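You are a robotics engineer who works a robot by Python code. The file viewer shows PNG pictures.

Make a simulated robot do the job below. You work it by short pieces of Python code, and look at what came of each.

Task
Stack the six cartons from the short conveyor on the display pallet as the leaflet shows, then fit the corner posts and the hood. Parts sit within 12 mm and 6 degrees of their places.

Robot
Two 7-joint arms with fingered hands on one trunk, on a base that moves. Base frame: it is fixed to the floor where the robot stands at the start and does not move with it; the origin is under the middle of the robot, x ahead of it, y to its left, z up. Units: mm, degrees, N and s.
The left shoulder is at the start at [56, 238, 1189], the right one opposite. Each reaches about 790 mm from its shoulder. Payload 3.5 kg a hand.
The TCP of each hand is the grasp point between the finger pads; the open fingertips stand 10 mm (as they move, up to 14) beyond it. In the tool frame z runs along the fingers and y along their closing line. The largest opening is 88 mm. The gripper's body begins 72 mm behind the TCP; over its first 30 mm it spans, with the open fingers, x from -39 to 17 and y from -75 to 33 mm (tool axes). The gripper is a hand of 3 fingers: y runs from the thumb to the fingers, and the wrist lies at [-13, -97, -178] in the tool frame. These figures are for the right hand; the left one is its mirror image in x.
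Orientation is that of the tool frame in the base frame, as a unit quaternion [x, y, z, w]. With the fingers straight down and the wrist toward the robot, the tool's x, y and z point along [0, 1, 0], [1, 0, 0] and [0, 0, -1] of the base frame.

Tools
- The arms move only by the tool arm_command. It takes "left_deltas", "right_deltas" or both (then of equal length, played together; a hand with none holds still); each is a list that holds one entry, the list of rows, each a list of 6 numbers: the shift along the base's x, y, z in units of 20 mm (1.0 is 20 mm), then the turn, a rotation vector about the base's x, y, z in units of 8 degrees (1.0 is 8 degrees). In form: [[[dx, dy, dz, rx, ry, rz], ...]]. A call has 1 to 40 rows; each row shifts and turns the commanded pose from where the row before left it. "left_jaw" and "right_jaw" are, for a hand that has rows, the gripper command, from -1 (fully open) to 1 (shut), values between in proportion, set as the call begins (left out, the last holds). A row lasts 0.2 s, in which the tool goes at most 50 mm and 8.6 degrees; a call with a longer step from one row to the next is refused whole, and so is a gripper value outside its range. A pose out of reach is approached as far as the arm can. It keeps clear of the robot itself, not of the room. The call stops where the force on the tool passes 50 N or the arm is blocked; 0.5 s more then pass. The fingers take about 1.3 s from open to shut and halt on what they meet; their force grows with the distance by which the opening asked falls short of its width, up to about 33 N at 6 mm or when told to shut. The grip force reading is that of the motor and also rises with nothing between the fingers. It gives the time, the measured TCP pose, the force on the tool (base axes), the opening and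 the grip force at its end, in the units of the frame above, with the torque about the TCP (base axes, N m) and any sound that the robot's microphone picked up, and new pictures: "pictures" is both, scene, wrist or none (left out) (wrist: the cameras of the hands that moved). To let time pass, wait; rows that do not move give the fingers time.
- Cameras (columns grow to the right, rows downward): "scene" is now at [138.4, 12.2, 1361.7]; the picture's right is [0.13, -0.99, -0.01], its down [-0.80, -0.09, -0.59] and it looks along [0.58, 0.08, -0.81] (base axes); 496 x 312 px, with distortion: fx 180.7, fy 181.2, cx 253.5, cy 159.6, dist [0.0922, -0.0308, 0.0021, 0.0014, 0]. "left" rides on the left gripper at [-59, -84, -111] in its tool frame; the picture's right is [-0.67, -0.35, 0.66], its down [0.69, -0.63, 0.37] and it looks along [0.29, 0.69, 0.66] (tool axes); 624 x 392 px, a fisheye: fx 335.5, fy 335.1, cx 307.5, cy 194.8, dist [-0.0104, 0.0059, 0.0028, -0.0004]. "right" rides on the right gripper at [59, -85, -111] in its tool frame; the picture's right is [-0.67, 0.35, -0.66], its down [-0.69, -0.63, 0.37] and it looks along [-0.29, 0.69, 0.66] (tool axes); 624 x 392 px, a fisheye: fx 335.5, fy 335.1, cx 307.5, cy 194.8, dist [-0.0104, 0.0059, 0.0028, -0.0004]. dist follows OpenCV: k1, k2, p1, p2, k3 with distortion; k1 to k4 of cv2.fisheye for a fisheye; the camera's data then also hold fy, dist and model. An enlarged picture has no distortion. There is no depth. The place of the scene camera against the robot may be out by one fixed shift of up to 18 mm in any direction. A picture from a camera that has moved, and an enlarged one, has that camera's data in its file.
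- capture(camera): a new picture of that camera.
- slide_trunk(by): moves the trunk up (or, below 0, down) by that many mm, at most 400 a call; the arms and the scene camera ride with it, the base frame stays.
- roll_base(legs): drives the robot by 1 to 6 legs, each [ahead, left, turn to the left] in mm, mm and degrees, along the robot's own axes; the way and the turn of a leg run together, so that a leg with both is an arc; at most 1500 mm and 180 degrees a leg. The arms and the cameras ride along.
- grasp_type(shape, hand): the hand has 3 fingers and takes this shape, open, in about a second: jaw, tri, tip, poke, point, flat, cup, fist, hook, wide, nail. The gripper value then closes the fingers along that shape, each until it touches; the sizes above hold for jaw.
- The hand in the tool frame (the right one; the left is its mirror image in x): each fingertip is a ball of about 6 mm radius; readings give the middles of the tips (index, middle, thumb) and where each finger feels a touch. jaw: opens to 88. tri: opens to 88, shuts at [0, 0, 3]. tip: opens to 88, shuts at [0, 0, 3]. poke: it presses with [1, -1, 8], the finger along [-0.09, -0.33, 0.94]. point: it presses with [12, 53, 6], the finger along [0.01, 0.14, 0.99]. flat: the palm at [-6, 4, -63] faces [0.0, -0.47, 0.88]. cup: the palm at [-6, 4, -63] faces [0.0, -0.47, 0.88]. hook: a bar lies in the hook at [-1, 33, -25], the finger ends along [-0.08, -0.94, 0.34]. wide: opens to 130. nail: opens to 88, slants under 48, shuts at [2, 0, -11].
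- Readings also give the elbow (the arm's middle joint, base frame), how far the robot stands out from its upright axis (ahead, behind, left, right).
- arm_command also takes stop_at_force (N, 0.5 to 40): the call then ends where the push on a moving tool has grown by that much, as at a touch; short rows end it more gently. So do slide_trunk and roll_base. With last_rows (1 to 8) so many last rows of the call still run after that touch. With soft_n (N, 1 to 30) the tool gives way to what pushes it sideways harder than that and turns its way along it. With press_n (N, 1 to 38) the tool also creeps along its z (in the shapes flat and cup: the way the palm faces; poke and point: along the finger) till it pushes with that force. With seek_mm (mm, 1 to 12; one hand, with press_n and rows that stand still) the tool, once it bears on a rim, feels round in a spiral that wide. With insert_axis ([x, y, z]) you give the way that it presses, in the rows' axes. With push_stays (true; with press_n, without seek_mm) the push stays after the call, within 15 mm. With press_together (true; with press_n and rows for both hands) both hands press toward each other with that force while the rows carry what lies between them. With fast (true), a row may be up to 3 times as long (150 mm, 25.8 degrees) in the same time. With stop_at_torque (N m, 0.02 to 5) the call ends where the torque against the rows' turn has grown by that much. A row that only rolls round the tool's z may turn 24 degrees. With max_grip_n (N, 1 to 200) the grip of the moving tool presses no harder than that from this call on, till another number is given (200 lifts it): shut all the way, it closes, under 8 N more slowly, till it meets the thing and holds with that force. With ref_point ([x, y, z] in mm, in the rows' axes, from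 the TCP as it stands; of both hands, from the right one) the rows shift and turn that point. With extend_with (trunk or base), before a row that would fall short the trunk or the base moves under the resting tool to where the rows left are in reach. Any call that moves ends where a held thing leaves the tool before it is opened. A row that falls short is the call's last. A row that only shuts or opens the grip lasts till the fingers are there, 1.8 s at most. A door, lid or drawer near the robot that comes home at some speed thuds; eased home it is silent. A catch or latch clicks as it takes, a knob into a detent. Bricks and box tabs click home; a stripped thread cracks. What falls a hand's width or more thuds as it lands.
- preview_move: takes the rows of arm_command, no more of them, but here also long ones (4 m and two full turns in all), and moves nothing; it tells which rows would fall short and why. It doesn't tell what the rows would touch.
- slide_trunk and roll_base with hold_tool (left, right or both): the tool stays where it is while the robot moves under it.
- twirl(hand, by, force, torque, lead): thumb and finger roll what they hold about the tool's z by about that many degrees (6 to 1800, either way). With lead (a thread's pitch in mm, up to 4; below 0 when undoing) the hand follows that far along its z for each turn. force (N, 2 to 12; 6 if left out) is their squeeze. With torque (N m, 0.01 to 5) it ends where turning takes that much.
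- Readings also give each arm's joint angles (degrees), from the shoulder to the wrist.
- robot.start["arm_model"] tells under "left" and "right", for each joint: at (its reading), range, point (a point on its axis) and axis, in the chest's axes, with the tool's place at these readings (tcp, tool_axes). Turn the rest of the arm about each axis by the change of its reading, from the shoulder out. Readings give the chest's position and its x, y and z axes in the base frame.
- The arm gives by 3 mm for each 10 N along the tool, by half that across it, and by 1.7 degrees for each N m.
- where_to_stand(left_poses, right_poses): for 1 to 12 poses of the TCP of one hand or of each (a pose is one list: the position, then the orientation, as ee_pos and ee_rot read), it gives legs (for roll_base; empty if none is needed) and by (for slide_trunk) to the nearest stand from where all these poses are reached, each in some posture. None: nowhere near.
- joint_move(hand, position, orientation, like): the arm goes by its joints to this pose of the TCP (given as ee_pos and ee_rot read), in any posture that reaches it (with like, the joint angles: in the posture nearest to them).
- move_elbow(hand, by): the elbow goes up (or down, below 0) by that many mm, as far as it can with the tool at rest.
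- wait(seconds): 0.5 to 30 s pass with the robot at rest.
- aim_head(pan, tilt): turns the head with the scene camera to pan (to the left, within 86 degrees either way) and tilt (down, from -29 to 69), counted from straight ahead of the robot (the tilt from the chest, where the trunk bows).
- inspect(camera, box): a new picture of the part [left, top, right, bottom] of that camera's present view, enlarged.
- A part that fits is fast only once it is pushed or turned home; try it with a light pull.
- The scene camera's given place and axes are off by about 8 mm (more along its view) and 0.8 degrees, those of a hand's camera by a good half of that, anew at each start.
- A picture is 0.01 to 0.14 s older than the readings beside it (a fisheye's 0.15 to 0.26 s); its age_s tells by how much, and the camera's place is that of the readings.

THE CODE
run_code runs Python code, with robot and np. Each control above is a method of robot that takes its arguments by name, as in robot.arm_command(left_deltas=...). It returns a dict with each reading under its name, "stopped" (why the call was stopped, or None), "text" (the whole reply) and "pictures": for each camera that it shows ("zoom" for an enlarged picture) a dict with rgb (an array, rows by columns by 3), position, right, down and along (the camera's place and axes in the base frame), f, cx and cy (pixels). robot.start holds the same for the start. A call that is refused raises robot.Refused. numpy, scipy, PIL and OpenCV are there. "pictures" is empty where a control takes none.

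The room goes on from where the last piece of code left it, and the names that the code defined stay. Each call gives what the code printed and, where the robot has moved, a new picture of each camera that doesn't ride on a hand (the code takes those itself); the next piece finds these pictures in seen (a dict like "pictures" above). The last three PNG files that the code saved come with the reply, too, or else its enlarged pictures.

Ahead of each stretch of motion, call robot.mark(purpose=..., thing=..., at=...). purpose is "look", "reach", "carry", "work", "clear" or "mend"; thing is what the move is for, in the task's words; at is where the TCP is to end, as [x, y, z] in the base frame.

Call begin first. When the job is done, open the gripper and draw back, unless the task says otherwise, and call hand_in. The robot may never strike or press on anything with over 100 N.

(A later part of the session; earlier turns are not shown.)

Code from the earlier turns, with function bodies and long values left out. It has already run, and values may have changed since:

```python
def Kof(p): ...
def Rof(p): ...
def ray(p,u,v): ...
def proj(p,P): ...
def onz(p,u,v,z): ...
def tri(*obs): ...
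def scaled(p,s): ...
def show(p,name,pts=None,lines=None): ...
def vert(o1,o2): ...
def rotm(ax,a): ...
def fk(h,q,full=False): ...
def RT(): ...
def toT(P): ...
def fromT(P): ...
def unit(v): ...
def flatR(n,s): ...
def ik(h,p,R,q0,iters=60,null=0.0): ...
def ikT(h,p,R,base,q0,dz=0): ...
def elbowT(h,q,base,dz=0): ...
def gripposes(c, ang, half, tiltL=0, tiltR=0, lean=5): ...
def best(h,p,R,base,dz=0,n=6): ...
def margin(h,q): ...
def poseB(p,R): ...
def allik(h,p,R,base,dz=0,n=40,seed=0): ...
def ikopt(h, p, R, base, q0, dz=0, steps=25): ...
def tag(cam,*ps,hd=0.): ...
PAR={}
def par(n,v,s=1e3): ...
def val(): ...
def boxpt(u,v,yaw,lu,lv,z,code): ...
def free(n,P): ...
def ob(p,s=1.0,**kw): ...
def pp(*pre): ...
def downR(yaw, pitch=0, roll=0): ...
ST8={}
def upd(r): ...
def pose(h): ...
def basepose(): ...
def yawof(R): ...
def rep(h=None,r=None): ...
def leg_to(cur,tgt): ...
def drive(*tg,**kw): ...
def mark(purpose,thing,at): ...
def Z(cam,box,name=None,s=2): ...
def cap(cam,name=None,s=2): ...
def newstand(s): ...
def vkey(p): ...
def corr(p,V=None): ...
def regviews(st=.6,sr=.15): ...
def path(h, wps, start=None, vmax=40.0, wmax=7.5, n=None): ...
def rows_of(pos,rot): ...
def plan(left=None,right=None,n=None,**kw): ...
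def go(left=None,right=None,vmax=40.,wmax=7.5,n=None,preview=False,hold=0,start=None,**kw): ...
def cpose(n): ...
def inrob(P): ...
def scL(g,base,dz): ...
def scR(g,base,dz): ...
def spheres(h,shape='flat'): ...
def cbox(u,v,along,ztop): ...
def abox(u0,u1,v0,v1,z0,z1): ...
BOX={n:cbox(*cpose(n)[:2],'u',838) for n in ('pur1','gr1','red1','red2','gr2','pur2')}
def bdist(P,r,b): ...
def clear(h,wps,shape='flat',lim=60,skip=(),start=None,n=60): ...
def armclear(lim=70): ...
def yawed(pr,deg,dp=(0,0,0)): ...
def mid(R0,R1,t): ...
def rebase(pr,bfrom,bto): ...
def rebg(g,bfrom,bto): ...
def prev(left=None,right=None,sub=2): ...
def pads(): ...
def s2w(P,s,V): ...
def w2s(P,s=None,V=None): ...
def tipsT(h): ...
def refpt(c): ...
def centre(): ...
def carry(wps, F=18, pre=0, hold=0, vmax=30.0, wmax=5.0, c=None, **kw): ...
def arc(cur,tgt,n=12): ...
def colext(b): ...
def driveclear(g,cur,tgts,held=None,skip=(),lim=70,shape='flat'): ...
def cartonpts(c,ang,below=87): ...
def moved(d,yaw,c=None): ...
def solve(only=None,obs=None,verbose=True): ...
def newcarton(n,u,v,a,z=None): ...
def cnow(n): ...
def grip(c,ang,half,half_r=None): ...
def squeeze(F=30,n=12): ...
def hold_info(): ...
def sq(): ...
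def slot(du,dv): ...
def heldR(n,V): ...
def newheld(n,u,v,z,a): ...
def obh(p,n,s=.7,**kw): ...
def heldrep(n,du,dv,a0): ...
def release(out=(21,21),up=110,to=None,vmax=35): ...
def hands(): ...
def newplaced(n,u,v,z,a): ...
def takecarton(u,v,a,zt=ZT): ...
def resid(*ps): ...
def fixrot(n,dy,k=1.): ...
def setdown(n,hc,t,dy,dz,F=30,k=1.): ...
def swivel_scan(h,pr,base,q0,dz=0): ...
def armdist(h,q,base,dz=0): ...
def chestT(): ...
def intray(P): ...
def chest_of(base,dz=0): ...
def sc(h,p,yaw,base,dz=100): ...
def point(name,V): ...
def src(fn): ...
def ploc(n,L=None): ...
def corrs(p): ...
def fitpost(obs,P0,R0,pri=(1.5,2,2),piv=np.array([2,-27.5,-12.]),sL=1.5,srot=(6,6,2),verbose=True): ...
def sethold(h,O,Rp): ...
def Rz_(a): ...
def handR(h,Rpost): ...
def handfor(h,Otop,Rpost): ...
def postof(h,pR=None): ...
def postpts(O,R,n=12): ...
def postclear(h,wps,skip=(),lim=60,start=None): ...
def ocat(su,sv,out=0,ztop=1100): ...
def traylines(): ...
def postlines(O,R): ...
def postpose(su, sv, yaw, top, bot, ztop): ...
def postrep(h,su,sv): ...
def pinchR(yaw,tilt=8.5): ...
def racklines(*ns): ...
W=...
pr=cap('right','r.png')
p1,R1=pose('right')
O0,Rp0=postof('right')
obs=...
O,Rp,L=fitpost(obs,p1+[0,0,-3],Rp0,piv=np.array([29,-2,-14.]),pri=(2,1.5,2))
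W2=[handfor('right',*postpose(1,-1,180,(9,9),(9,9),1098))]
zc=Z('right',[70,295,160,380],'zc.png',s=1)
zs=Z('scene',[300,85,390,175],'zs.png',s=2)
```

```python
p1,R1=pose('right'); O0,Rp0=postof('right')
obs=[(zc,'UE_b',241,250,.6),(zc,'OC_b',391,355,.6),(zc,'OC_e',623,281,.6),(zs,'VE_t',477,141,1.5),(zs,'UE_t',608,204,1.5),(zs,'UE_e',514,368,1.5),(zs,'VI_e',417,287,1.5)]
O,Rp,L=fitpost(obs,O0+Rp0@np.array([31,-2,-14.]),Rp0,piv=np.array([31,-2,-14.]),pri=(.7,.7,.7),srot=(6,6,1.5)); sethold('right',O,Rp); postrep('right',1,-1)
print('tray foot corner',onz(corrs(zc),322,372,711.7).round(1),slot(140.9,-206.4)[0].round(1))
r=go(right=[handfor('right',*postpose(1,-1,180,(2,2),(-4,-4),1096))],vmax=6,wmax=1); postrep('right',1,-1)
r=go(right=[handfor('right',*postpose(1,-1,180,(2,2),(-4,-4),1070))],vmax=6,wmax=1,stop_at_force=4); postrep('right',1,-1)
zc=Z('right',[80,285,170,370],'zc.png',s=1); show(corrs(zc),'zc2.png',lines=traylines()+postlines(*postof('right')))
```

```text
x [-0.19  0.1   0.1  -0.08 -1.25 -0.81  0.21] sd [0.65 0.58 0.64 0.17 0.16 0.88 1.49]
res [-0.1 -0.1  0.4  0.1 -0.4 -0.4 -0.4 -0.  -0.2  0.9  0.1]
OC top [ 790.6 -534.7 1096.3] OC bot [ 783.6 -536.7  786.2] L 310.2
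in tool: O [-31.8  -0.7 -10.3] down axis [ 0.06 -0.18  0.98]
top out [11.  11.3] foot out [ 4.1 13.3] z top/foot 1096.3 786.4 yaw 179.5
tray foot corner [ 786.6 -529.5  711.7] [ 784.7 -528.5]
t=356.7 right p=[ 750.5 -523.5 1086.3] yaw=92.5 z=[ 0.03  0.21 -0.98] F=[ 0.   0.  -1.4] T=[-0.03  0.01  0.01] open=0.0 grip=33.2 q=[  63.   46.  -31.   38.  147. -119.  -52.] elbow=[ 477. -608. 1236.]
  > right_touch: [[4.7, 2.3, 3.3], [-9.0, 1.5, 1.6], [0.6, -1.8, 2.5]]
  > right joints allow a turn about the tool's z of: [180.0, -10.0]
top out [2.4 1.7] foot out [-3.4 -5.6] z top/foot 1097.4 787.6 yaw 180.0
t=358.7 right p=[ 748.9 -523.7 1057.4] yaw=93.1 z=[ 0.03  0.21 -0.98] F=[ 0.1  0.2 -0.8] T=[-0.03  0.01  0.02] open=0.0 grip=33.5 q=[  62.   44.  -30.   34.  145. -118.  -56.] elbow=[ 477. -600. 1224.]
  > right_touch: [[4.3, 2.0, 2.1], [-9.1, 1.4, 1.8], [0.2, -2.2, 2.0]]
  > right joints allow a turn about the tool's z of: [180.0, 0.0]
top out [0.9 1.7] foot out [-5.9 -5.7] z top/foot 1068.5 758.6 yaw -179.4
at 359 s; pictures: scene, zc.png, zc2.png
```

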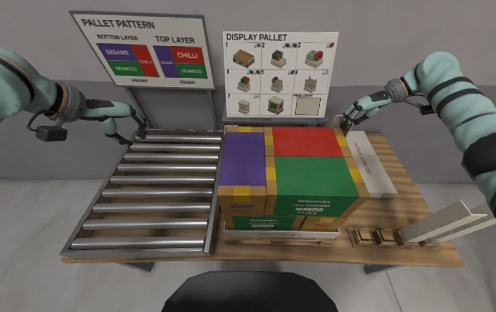

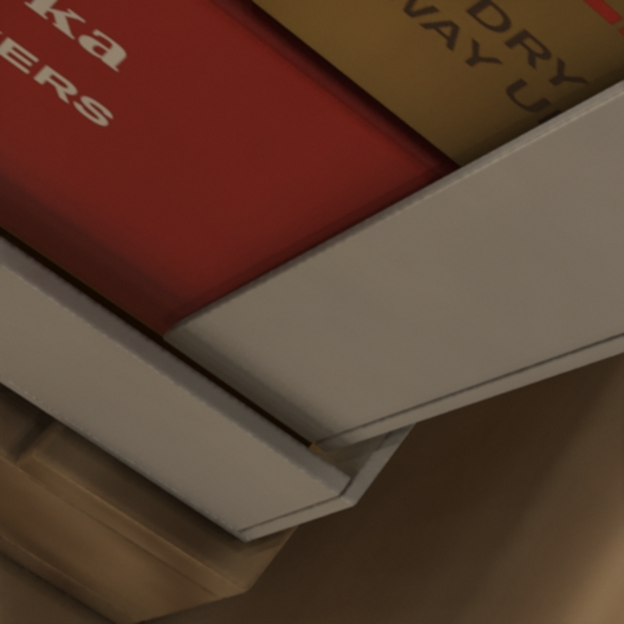

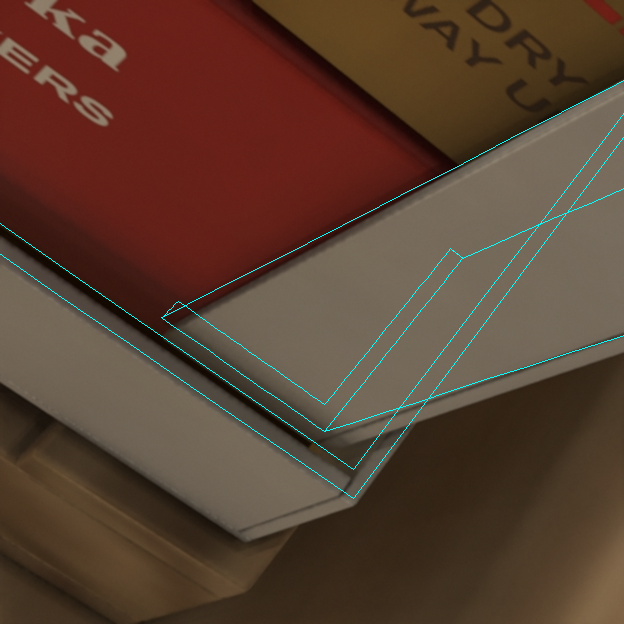

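```python
r=go(right=[handfor('right',*postpose(1,-1,180,(2,1.5),(8,5),1066))],vmax=6,wmax=1); postrep('right',1,-1)
zc=Z('right',[80,285,170,370],'zc0.png',s=1)
r=go(right=[handfor('right',*postpose(1,-1,180,(2,1.5),(9,5),1047))],vmax=5,wmax=1,stop_at_force=4); postrep('right',1,-1)
zc=Z('right',[80,285,170,370],'zc.png',s=1); zs=Z('scene',[300,85,390,175],'zs.png',s=2)
```

```text
t=360.5 right p=[ 749.8 -524.8 1055. ] yaw=93.1 z=[ 0.07  0.17 -0.98] F=[ 0.8  0.4 -0.5] T=[-0.    0.02  0.02] open=0.0 grip=32.9 q=[  59.   45.  -30.   41.  141. -113.  -57.] elbow=[ 466. -615. 1216.]
  > right_touch: [[5.2, 2.1, 1.7], [-8.8, 2.1, 2.2], [0.0, -2.5, 2.0]]
  > right joints allow a turn about the tool's z of: [180.0, -10.0]
top out [1.2 2.5] foot out [9.2 8. ] z top/foot 1067.6 757.8 yaw -179.9
t=362.4 right p=[ 751.7 -522.6 1033.7] yaw=93.1 z=[ 0.07  0.17 -0.98] F=[-0.4 -0.6 -1.3] T=[-0.    0.02 -0.01] open=0.0 grip=32.5 q=[  59.   43.  -30.   36.  139. -112.  -61.] elbow=[ 473. -601. 1210.]
  > right_touch: [[4.3, 2.5, 1.7], [-10.3, 1.0, 1.3], [0.3, -2.7, 1.0]]
  > right joints allow a turn about the tool's z of: [180.0, -10.0]
top out [3.2 0.3] foot out [8.8 4.9] z top/foot 1046.1 736.1 yaw -179.8
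at 362 s; pictures: scene, zc0.png, zc.png, zs.png
```

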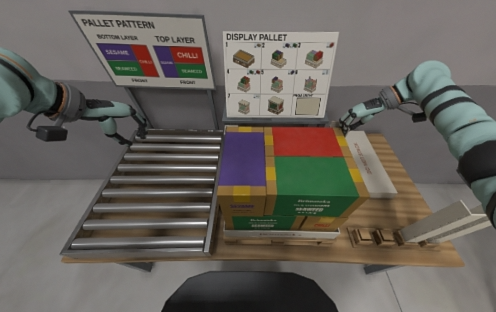

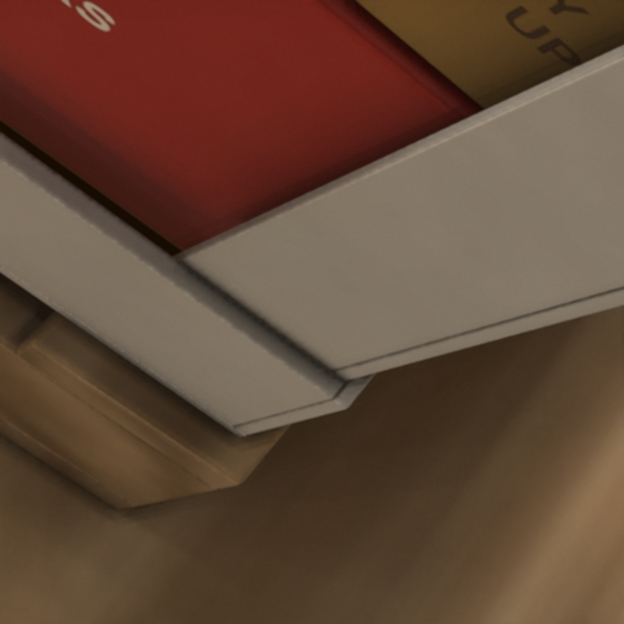

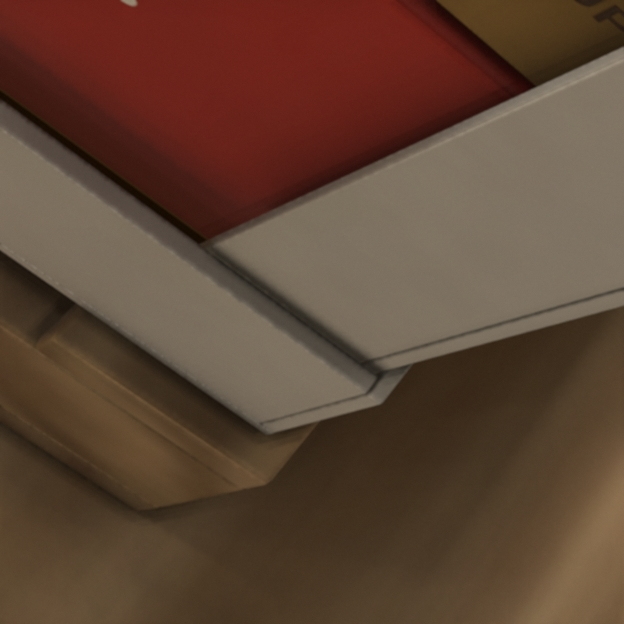

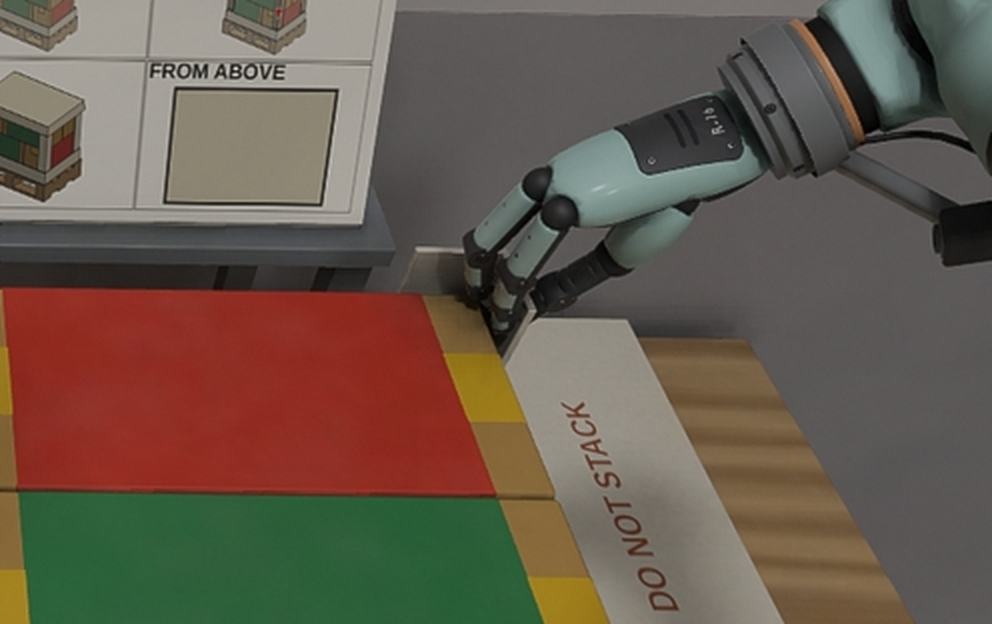

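```python
p,R=pose('right'); mark('clear','corner post',p+[0,-10,60])
r=go(right=[(p+[0,0,2.5],R)],n=3,right_jaw=0.32)
zs=Z('scene',[300,85,390,175],'zs.png',s=2); pr=cap('right','r.png')
def sc2(h,p,R,base,dz=100,j7=50):
    q,e=ikopt(h,np.array(p,float),R,base,[35,25,-20,90,80,-110,j7],dz,steps=6)
    return (round(min(margin(h,q),q[3]-15)) if e<1 else -round(e))
need=[((515,-843,931),pinchR(0),80),((515,-843,1000),pinchR(0),80),((450,-600,1090),pinchR(0),80),((450,-400,1090),pinchR(0),80),((450,-130,1090),pinchR(0),100),((508,-143,1090),pinchR(0),100),((508,-143,1036),pinchR(0),100),((515,-927,931),pinchR(0),80),((530,-523,1090),pinchR(90),-30),((530,-523,1036),pinchR(90),-30)]
for base in [(80,-300,0),(40,-300,0),(60,-350,0),(40,-380,0),(0,-350,0),(60,-250,0),(20,-400,0)]:
    print(base,[sc2('right',p_,R_,base,j7=j) for p_,R_,j in need])
```

```text
t=364.3 right p=[ 752.1 -521.5 1035.9] yaw=93.2 z=[ 0.07  0.17 -0.98] F=[-0.6  0.1 -0.4] T=[-0.   -0.01  0.04] open=30.5 grip=0.1 q=[  60.   43.  -30.   36.  140. -113.  -61.] elbow=[ 471. -602. 1214.]
  > right joints allow a turn about the tool's z of: [180.0, -10.0]
(80, -300, 0) [59, 52, -8, 3, 21, 27, 25, 48, 30, 35]
(40, -300, 0) [62, 60, 9, 11, 24, 27, 25, 38, 31, 36]
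(60, -350, 0) [53, 46, -3, 12, 15, 18, 15, 58, 35, 40]
(40, -380, 0) [52, 45, 6, 20, 9, 10, 7, 61, 38, 42]
(0, -350, 0) [63, 59, 15, 23, 15, 15, 12, 42, 37, 42]
(60, -250, 0) [54, 62, 9, 4, 23, 36, 33, 20, 25, 31]
(20, -400, 0) [53, 46, 10, 26, 4, -3, -11, 61, 40, 44]
at 364 s; pictures: scene, zs.png, r.png
```

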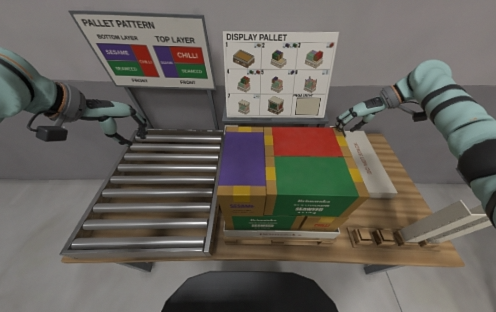

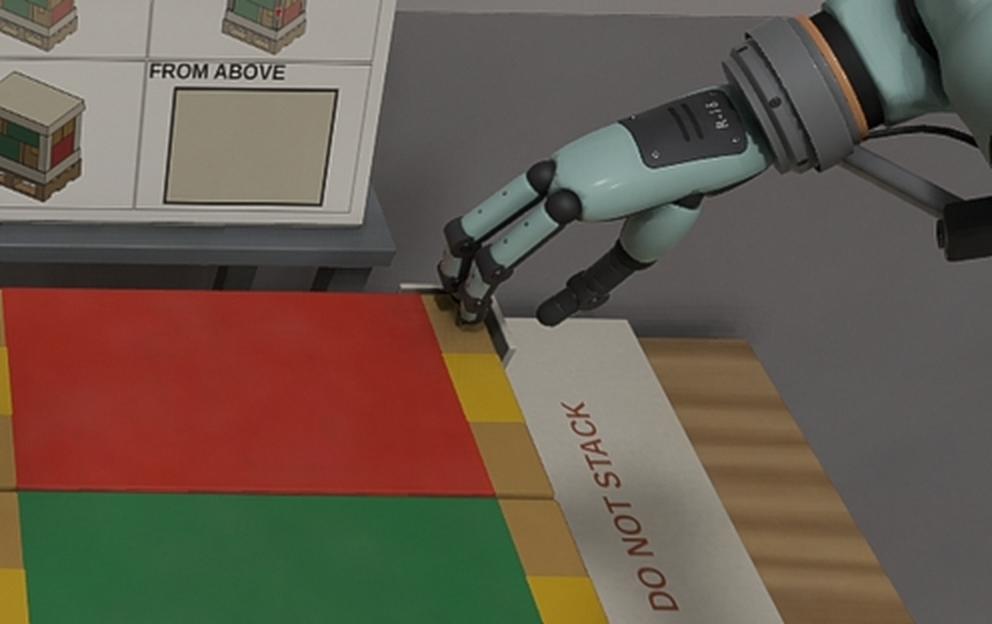

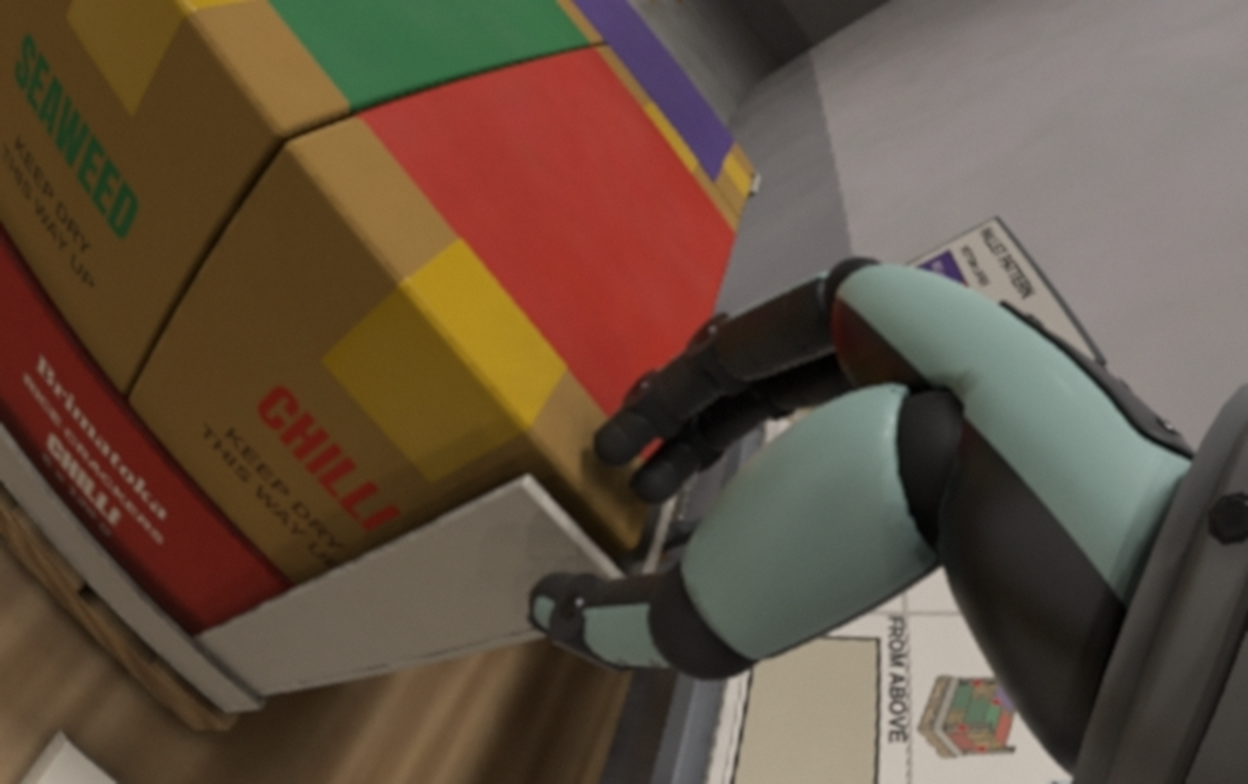

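```python
print('UE top',tri((corrs(pr),522,479),(corrs(zs),514,355)),'seat',ocat(1,-1).round(1))
BOX['pBR']=abox(733,782,-526,-478,715,1028)
p,R=pose('right'); tgt=(30,-300,0); b=basepose(); c2=cnow('post2')
pg=np.array([c2[0]+2.3,c2[1]-23.5,931.]); Rg=pinchR(0,9.5)
mark('reach','corner post',pg)
ph=pg+[b[0]-tgt[0],b[1]-tgt[1],48]
WR=[(p+[-3,-12,45],R),(np.array([720,-640,1060.]),mid(R,Rg,.45)),(ph,Rg)]
WL=[(np.array([600,215,1125.]),downR(-10))]
clear('right',WR,shape='jaw'); prev(left=WL); prev(right=WR)
driveclear({'left':WL[-1],'right':WR[-1]},b,[tgt],shape='jaw')
r=go(left=WL,right=WR,vmax=35,wmax=7.5)
r=drive(tgt); STAND=20; newstand(STAND); rep()
pr=cap('right','r.png'); ps=cap('scene','s.png')
```

```text
UE top (array([ 736.2, -522.6, 1022.6]), [2.0, 2.0]) seat [ 779.6 -523.4 1100. ]
right clearance {'E': 3, 'pBR': 1}
every row is in reach
every row is in reach
left {}
right {'post2': 26, 'post3': 57}
column reaches u 361
t=368.1 left p=[ 598.6  216.2 1126.5] yaw=-9.8 z=[-0.  0. -1.] F=[ 0.1 -0.4 -0.2] T=[ 0.01 -0.   -0.01] open=20.7 grip=0.1 q=[  0.  81.  11. 113. 100. -79.  35.] elbow=[ 234.  321. 1243.]
  > left joints allow a turn about the tool's z of: [90.0, -90.0]
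  > right joints allow a turn about the tool's z of: [0.0, -70.0]
t=368.1 right p=[ 674.  -760.7  977.2] yaw=-0.0 z=[ 0.16 -0.01 -0.99] F=[-0.3  0.5 -1.6] T=[0.   0.01 0.02] open=30.5 grip=0.1 q=[ 12.  75. -21.  80.  87. -36.   8.] elbow=[ 269. -743. 1205.]
  > left joints allow a turn about the tool's z of: [90.0, -90.0]
  > right joints allow a turn about the tool's z of: [0.0, -70.0]
base [  33.2 -305.2   -0.4] None
t=369.8 left p=[ 445.4  134.  1122.2] yaw=-9.7 z=[-0.01  0.01 -1.  ] F=[-0.8 -0.  -0.3] T=[ 0.02 -0.01 -0.01] open=20.7 grip=0.1 q=[  0.  81.  11. 114.  99. -79.  35.] elbow=[  77.  237. 1245.]
t=369.8 right p=[ 521.1 -844.5  977.2] yaw=0.1 z=[ 0.16 -0.01 -0.99] F=[-0.  -0.4 -0.1] T=[ 0.01  0.03 -0.04] open=30.5 grip=0.1 q=[ 12.  75. -20.  80.  87. -36.   8.] elbow=[ 114. -828. 1204.]
at 370 s; pictures: scene, r.png, s.png
```

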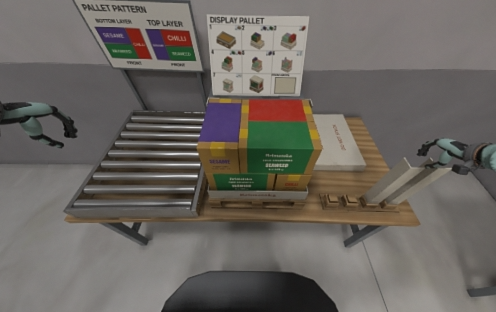

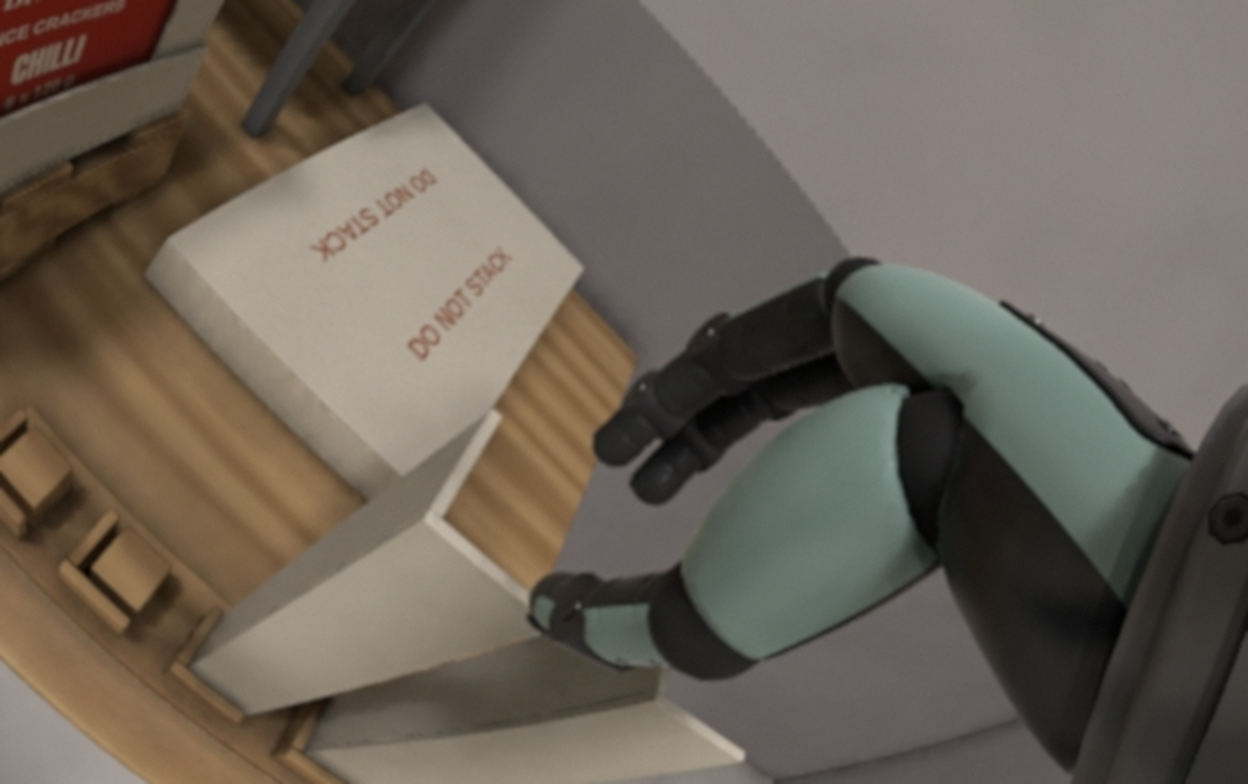

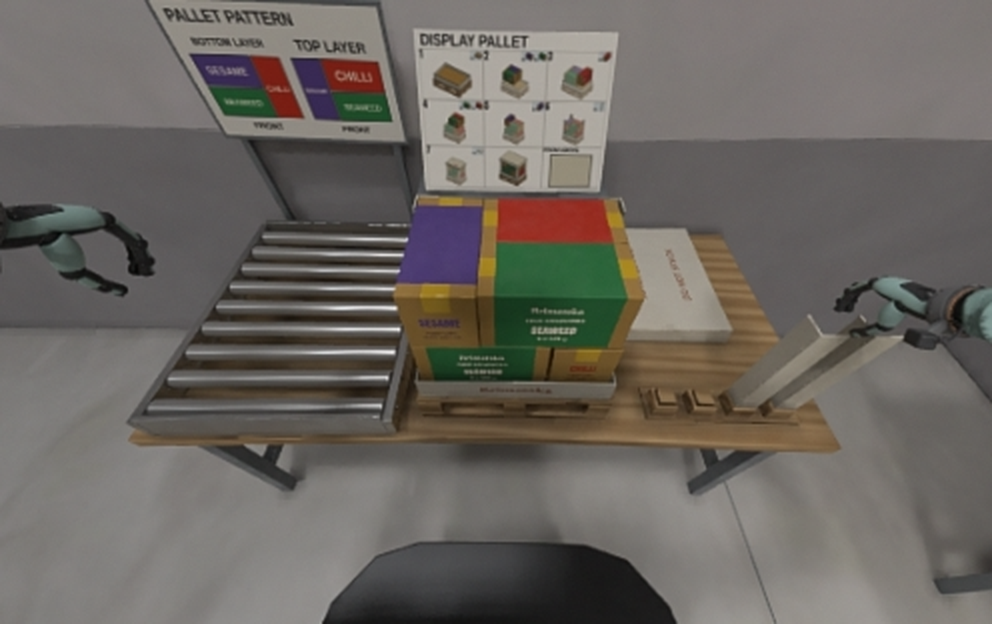

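```python
za=Z('right',[190,195,290,305],'za.png',s=1); zb=Z('right',[300,315,385,390],'zb.png',s=1); zs=Z('scene',[200,165,320,225],'zs.png',s=2)
```

```text
at 370 s; pictures: za.png, zb.png, zs.png
```

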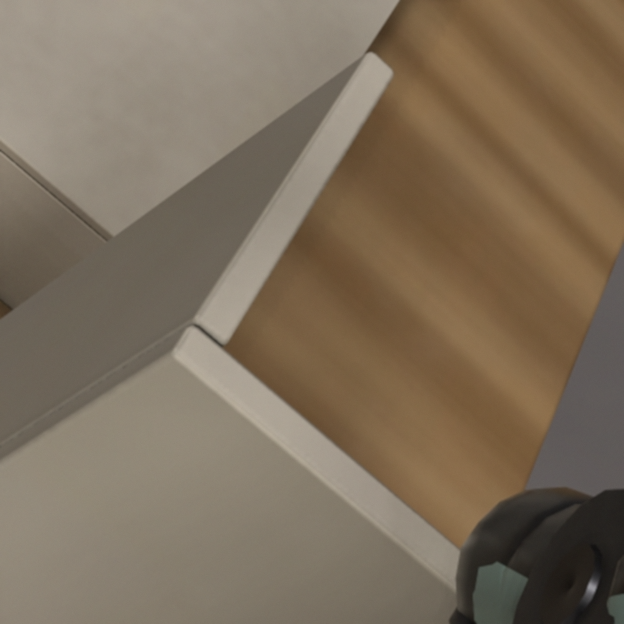

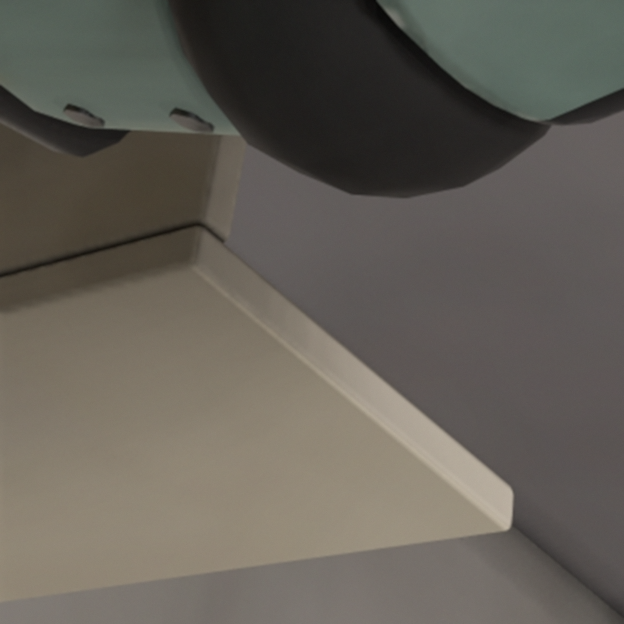

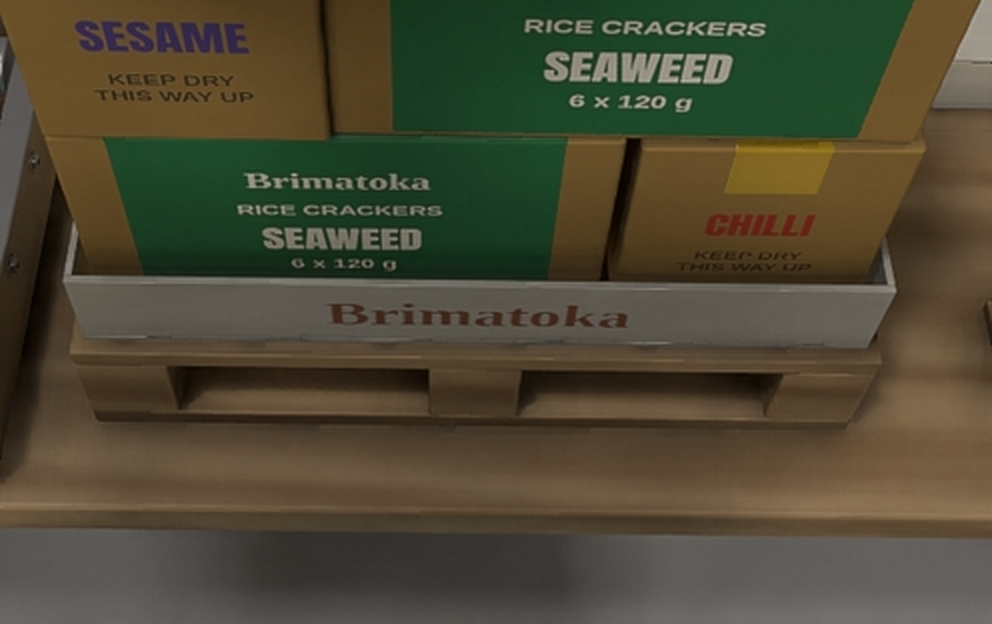

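```python
ob(za,.4,post2_OC=(172,355),post2_UE=(370,51)); ob(zb,.4,post3_OC=(192,266),post3_VE=(511,530))
ob(zs,1.,tray_FL=(64,280),tray_FL_b=(83,340),tray_FR=(895,291),tray_FR_b=(868,348))
regviews(); solve(verbose=False); pp('s20','s19'); resid(za,zb,zs)
oc=onz(corrs(za),172,355,942.7); print(oc.round(1),onz(corrs(za),370,51,942.7).round(1),cnow('post2').round(1))
print(onz(corrs(zb),192,266,942.7).round(1),cnow('post3').round(1))
c2=(oc[:2]+cnow('post2')[:2])/2
pg=np.array([c2[0]+2.3,c2[1]-23.5,931.]); print(pg)
r=go(right=[(pg,Rg)],vmax=15); print(tipsT('right').round(1))
```

```text
s19u=2.2±1.1, s19v=-1.6±1.2, s19a=-0.0±0.1, s20u=0.1±1.2, s20v=0.8±1.2, s20a=-0.1±0.1
scene tray.FL.b [ 3. -2.]; 
[ 514.2 -818.8  942.7] [ 558.6 -818.5  942.7] [ 514.1 -818.7    0.2]
[ 514.7 -902.7  942.7] [ 514.4 -902.3    0.4]
[ 516.43 -842.29  931.  ]
t=371.5 right p=[ 514.  -843.   931.7] yaw=0.0 z=[ 0.17 -0.   -0.98] F=[ 0.7  0.3 -1. ] T=[0.02 0.02 0.04] open=30.5 grip=0.1 q=[ 11.  69. -22.  76.  84. -32.   3.] elbow=[ 114. -815. 1178.]
  > right joints allow a turn about the tool's z of: [0.0, 0.0]
[[ 535.9 -838.1  932.5]
 [ 535.5 -851.6  931.8]
 [ 492.3 -842.6  926. ]]
at 371 s; pictures: scene
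```

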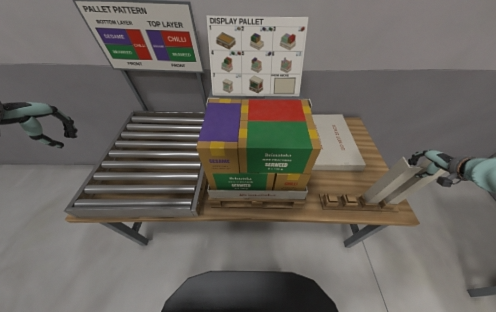

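```python
r=upd(robot.arm_command(right_deltas=[[list(np.r_[fromT([2.,0,0])/20,0,0,0])]+[[0]*6]*1],right_jaw=1.0)); rep('right',r)
if ST8['right_opening']>3: r=upd(robot.arm_command(right_deltas=[[[0]*6]],right_jaw=1.0)); rep('right',r)
print(tipsT('right').round(1))
pr0=cap('right','r.png')
p,R=pose('right'); BOX.pop('post2',None); sethold('right',np.array([p[0]-2.3,c2[1],942.7]),np.eye(3))
R0_=handR('right',np.eye(3))
W=[(p+[0,0,68],R),(np.array([480,-760,1045.]),R0_),(np.array([445,-600,1075.]),R0_),(np.array([440,-350,1088.]),R0_),(np.array([445,-160,1088.]),R0_)]
W2=[handfor('right',*postpose(-1,1,0,(35,12),(35,12),1099)),handfor('right',*postpose(-1,1,0,(10,10),(10,10),1098))]
postclear('right',W+W2); clear('right',W+W2,shape='jaw'); prev(right=W+W2+[handfor('right',*postpose(-1,1,0,(0,0),(0,0),1046))],sub=4)
```

```text
t=372.4 right p=[ 516.1 -843.5  931.8] yaw=0.0 z=[ 0.17 -0.   -0.98] F=[ 0.   0.6 -0.2] T=[-0.01  0.03 -0.02] open=10.7 grip=0.3 q=[ 12.  69. -22.  76.  84. -32.   3.] elbow=[ 116. -814. 1176.]
  > right joints allow a turn about the tool's z of: [0.0, 0.0]
t=373.4 right p=[ 516.1 -843.5  931.8] yaw=0.0 z=[ 0.17 -0.   -0.98] F=[-0.6  0.1 -0.3] T=[-0.01 -0.03 -0.02] open=0.0 grip=32.8 q=[ 12.  69. -22.  76.  84. -32.   3.] elbow=[ 116. -814. 1176.]
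  > right_touch: [[4.9, -0.6, 2.5], [-9.7, 1.3, 2.0], [-0.2, -2.4, 1.6]]
  > right joints allow a turn about the tool's z of: [0.0, 0.0]
[[ 520.  -838.8  929.4]
 [ 520.2 -853.8  929.5]
 [ 510.5 -843.6  929.5]]
in tool: O [ 24.7  -0.4 -11.2] down axis [ 0.   -0.17  0.98]
post clearance {'table': 3, 'tray': 11, 'B': 13, 'C': 28, 'D': 29, 'F': 12, 'post3': 40, 'rack': -22}
right clearance {'F': 52, 'post3': 41}
every row is in reach
at 373 s; pictures: scene, r.png
```

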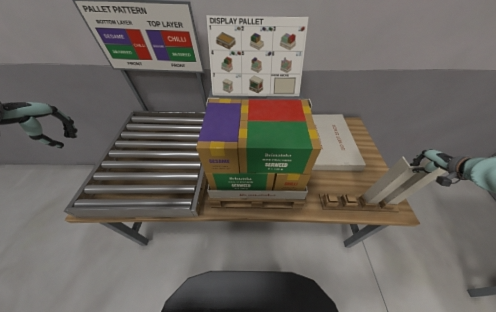

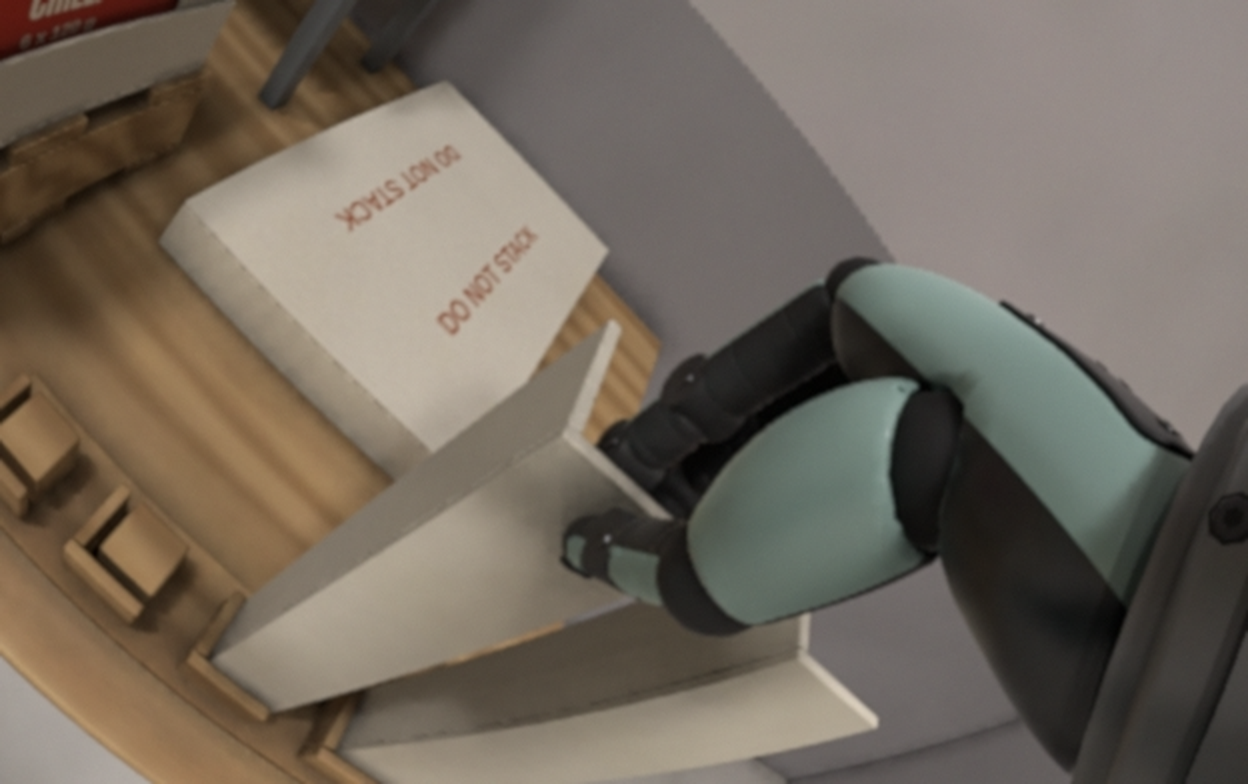

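```python
mark('carry','corner post',(508,-143,1036))
W=[(p+[0,0,68],R),(np.array([478,-770,1045.]),R0_),(np.array([440,-600,1075.]),R0_),(np.array([436,-350,1088.]),R0_),(np.array([440,-170,1088.]),R0_),(np.array([455,-122,1088.]),R0_)]
postclear('right',W)
r=go(right=W,vmax=33,wmax=7.5); armclear(); postrep('right',-1,1)
pr=cap('right','r.png'); zc=Z('right',[75,295,165,380],'zc.png',s=1); zs=Z('scene',[165,125,255,225],'zs.png',s=2)
```

```text
post clearance {'table': 3, 'tray': 14, 'B': 27, 'C': 33, 'D': 34, 'F': 25, 'post3': 40, 'rack': -21}
t=379.5 right p=[ 455.1 -119.2 1088.2] yaw=-0.1 z=[ 0.17  0.   -0.99] F=[ 0.5  0.  -0.4] T=[-0.01  0.01  0.01] open=0.0 grip=32.9 q=[  83.   -2.  -70.   83.   71. -123.  136.] elbow=[ 342. -420. 1236.]
  > right_touch: [[5.7, 0.3, 2.3], [-10.1, 0.2, 1.2], [-1.0, -3.8, 1.5]]
  > right joints allow a turn about the tool's z of: [30.0, -150.0]
left arm {}
right arm {}
top out [53.  25.9] foot out [53.7 26.9] z top/foot 1099.2 789.2 yaw -0.1
at 379 s; pictures: scene, r.png, zc.png, zs.png
```

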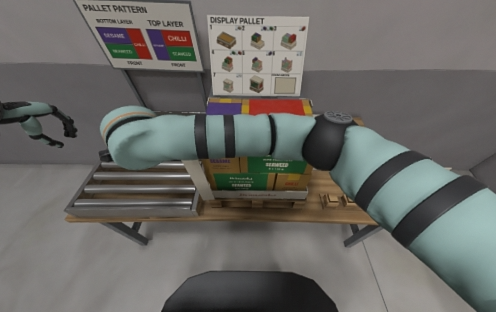

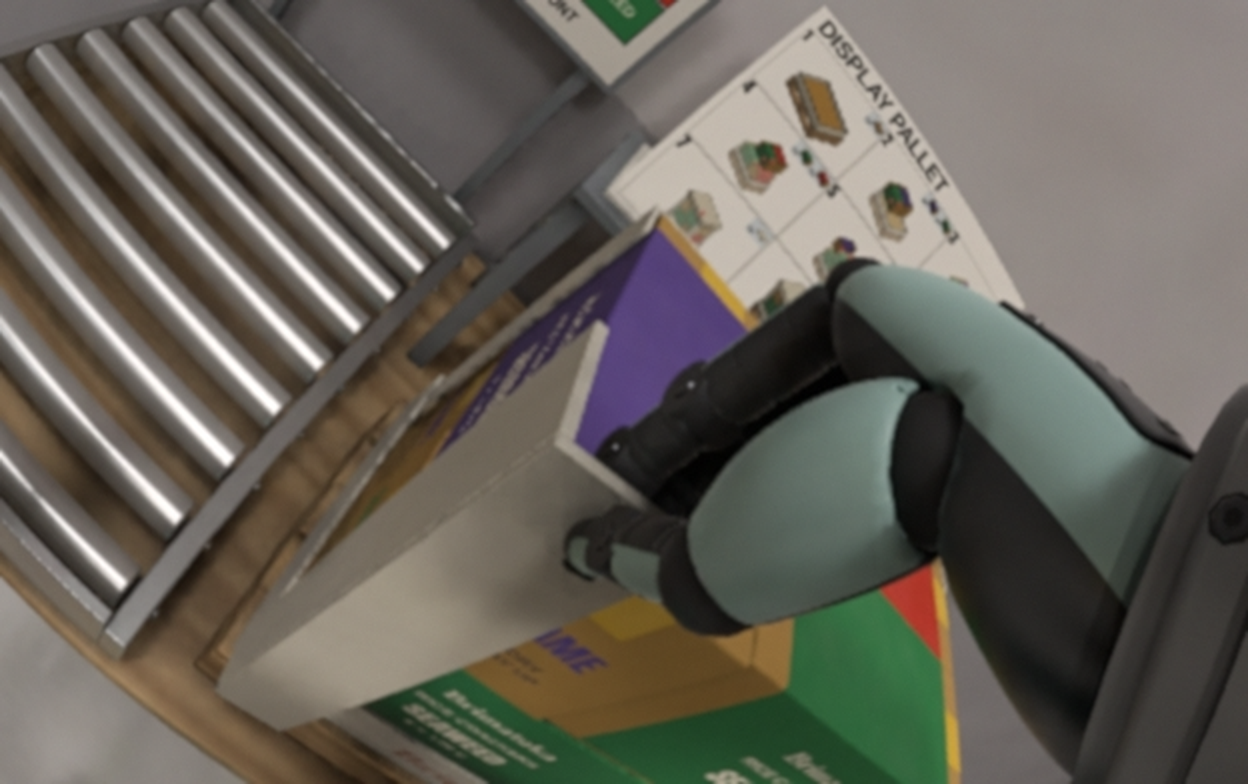

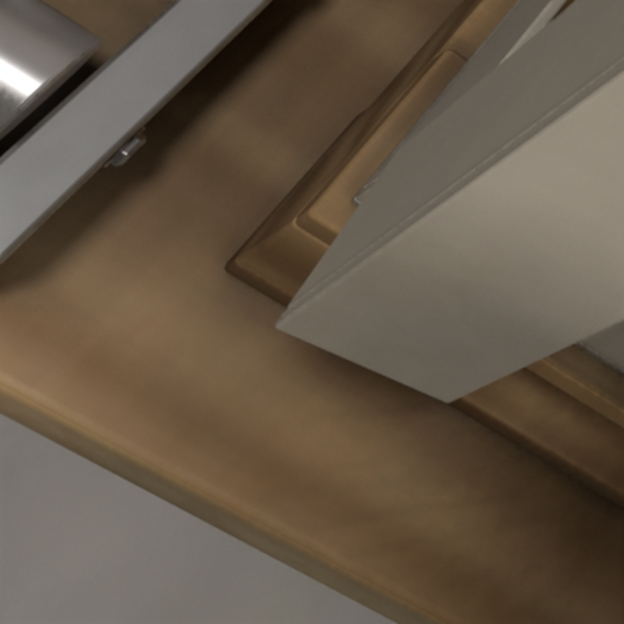

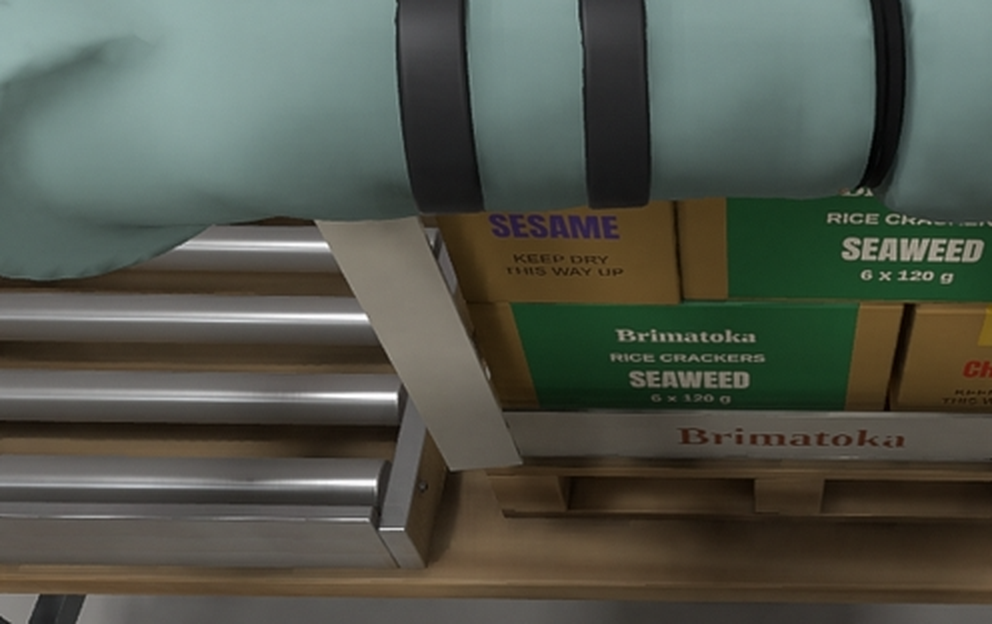

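```python
O0,Rp0=postof('right'); zt=Z('right',[255,145,335,255],'zt.png',s=1)
obs=[(zc,'OC_b',276,326,.6),(zc,'VE_b',448,402,.6),(zc,'VE_e',623,319,.6),(zc,'OC_e',623,78,.8),(pr,'OC_t',556,441,.7),(pr,'UE_t',596,320,.7),(zs,'OC_b',451,471,1.5),(zs,'VE_b',521,465,1.5),(zs,'OC_e',316,221,1.5),(zs,'VE_e',416,217,1.5)]
pv=np.array([2,-24.7,-13.])
O,Rp,L=fitpost(obs,O0+Rp0@pv,Rp0,piv=pv,pri=(1,1.5,1.5),srot=(6,6,6)); sethold('right',O,Rp); postrep('right',-1,1)
show(corrs(zc),'zc2.png',lines=traylines()+postlines(O,Rp)); show(corrs(zt),'zt2.png',lines=postlines(O,Rp))
```

```text
x [ 0.03 -2.56  2.45 -2.91  0.54  5.39 -1.71] sd [0.82 0.52 0.92 0.15 0.21 0.79 2.25]
res [-0.  -0.9  0.2  0.3 -0.1 -1.5 -0.7 -0.1  0.5  0.1 -0.7  1.  -0.5  1.8 -0.2  0.3]
OC top [ 450.6  -96.8 1100.4] OC bot [ 447.7 -111.5  792.5] L 308.3
in tool: O [ 22.5  -2.3 -12.7] down axis [-0.05 -0.18  0.98]
top out [55.2 23.7] foot out [58.1  8.9] z top/foot 1100.4 790.8 yaw 5.3
at 379 s; pictures: zt.png, zc2.png, zt2.png
```

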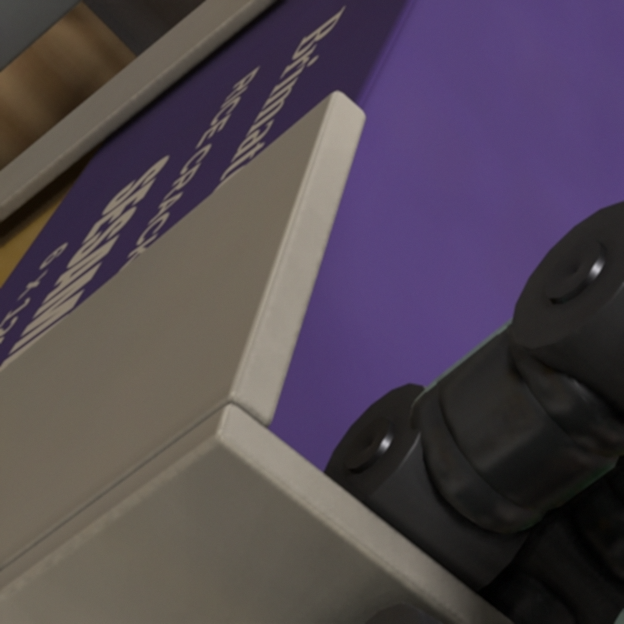

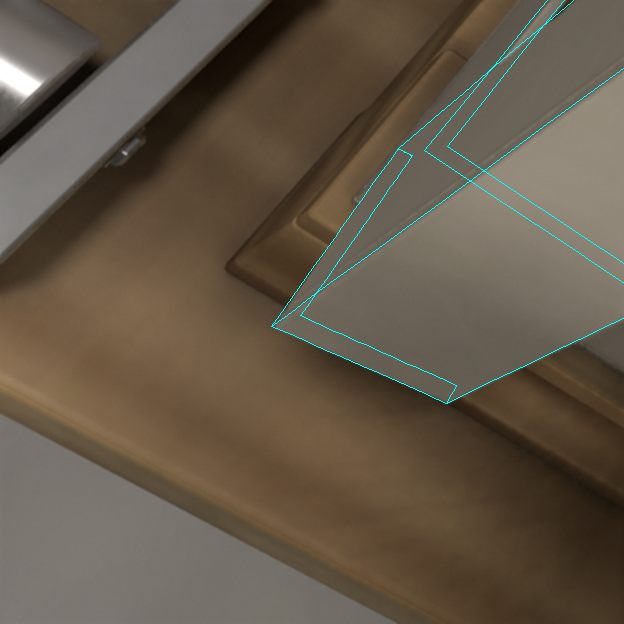

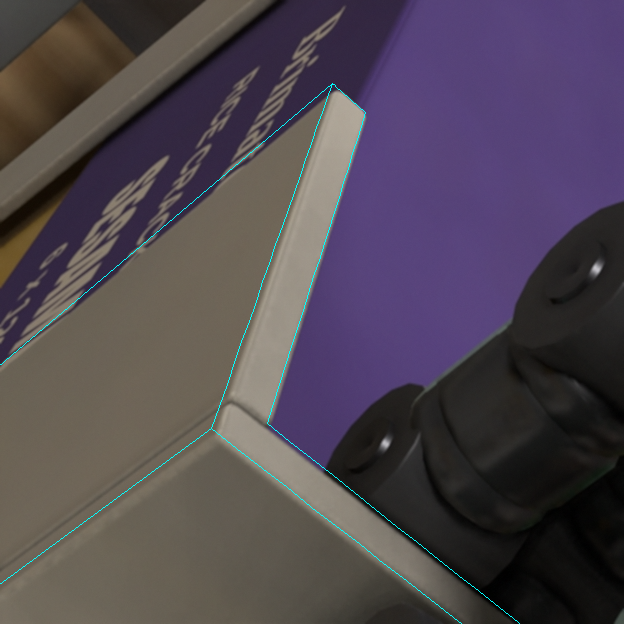

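```python
W2=[handfor('right',*postpose(-1,1,0,(9,9),(9,9),1098))]
postclear('right',W2); prev(right=W2+[handfor('right',*postpose(-1,1,0,(1,1),(8,8),1046))])
r=go(right=W2,vmax=14,wmax=3); postrep('right',-1,1)
zc=Z('right',[80,290,170,375],'zc.png',s=1); show(corrs(zc),'zc2.png',lines=traylines()+postlines(*postof('right')))
zs=Z('scene',[180,160,240,215],'zs.png',s=2)
```

```text
post clearance {'tray': 11, 'B': 16, 'F': 16}
every row is in reach
t=381.7 right p=[ 497.8 -135.5 1085.5] yaw=-5.4 z=[ 0.18  0.04 -0.98] F=[-0.3  0.1 -0.9] T=[0.01 0.02 0.01] open=0.0 grip=32.9 q=[  84.    1.  -72.   78.   69. -115.  134.] elbow=[ 349. -435. 1244.]
  > right_touch: [[4.6, -0.9, 3.6], [-9.7, 0.9, 0.9], [0.6, -3.6, 2.2]]
  > right joints allow a turn about the tool's z of: [30.0, -140.0]
top out [10.7  7. ] foot out [10.5  7.8] z top/foot 1098.8 788.8 yaw 0.5
at 382 s; pictures: scene, zc.png, zc2.png, zs.png
```

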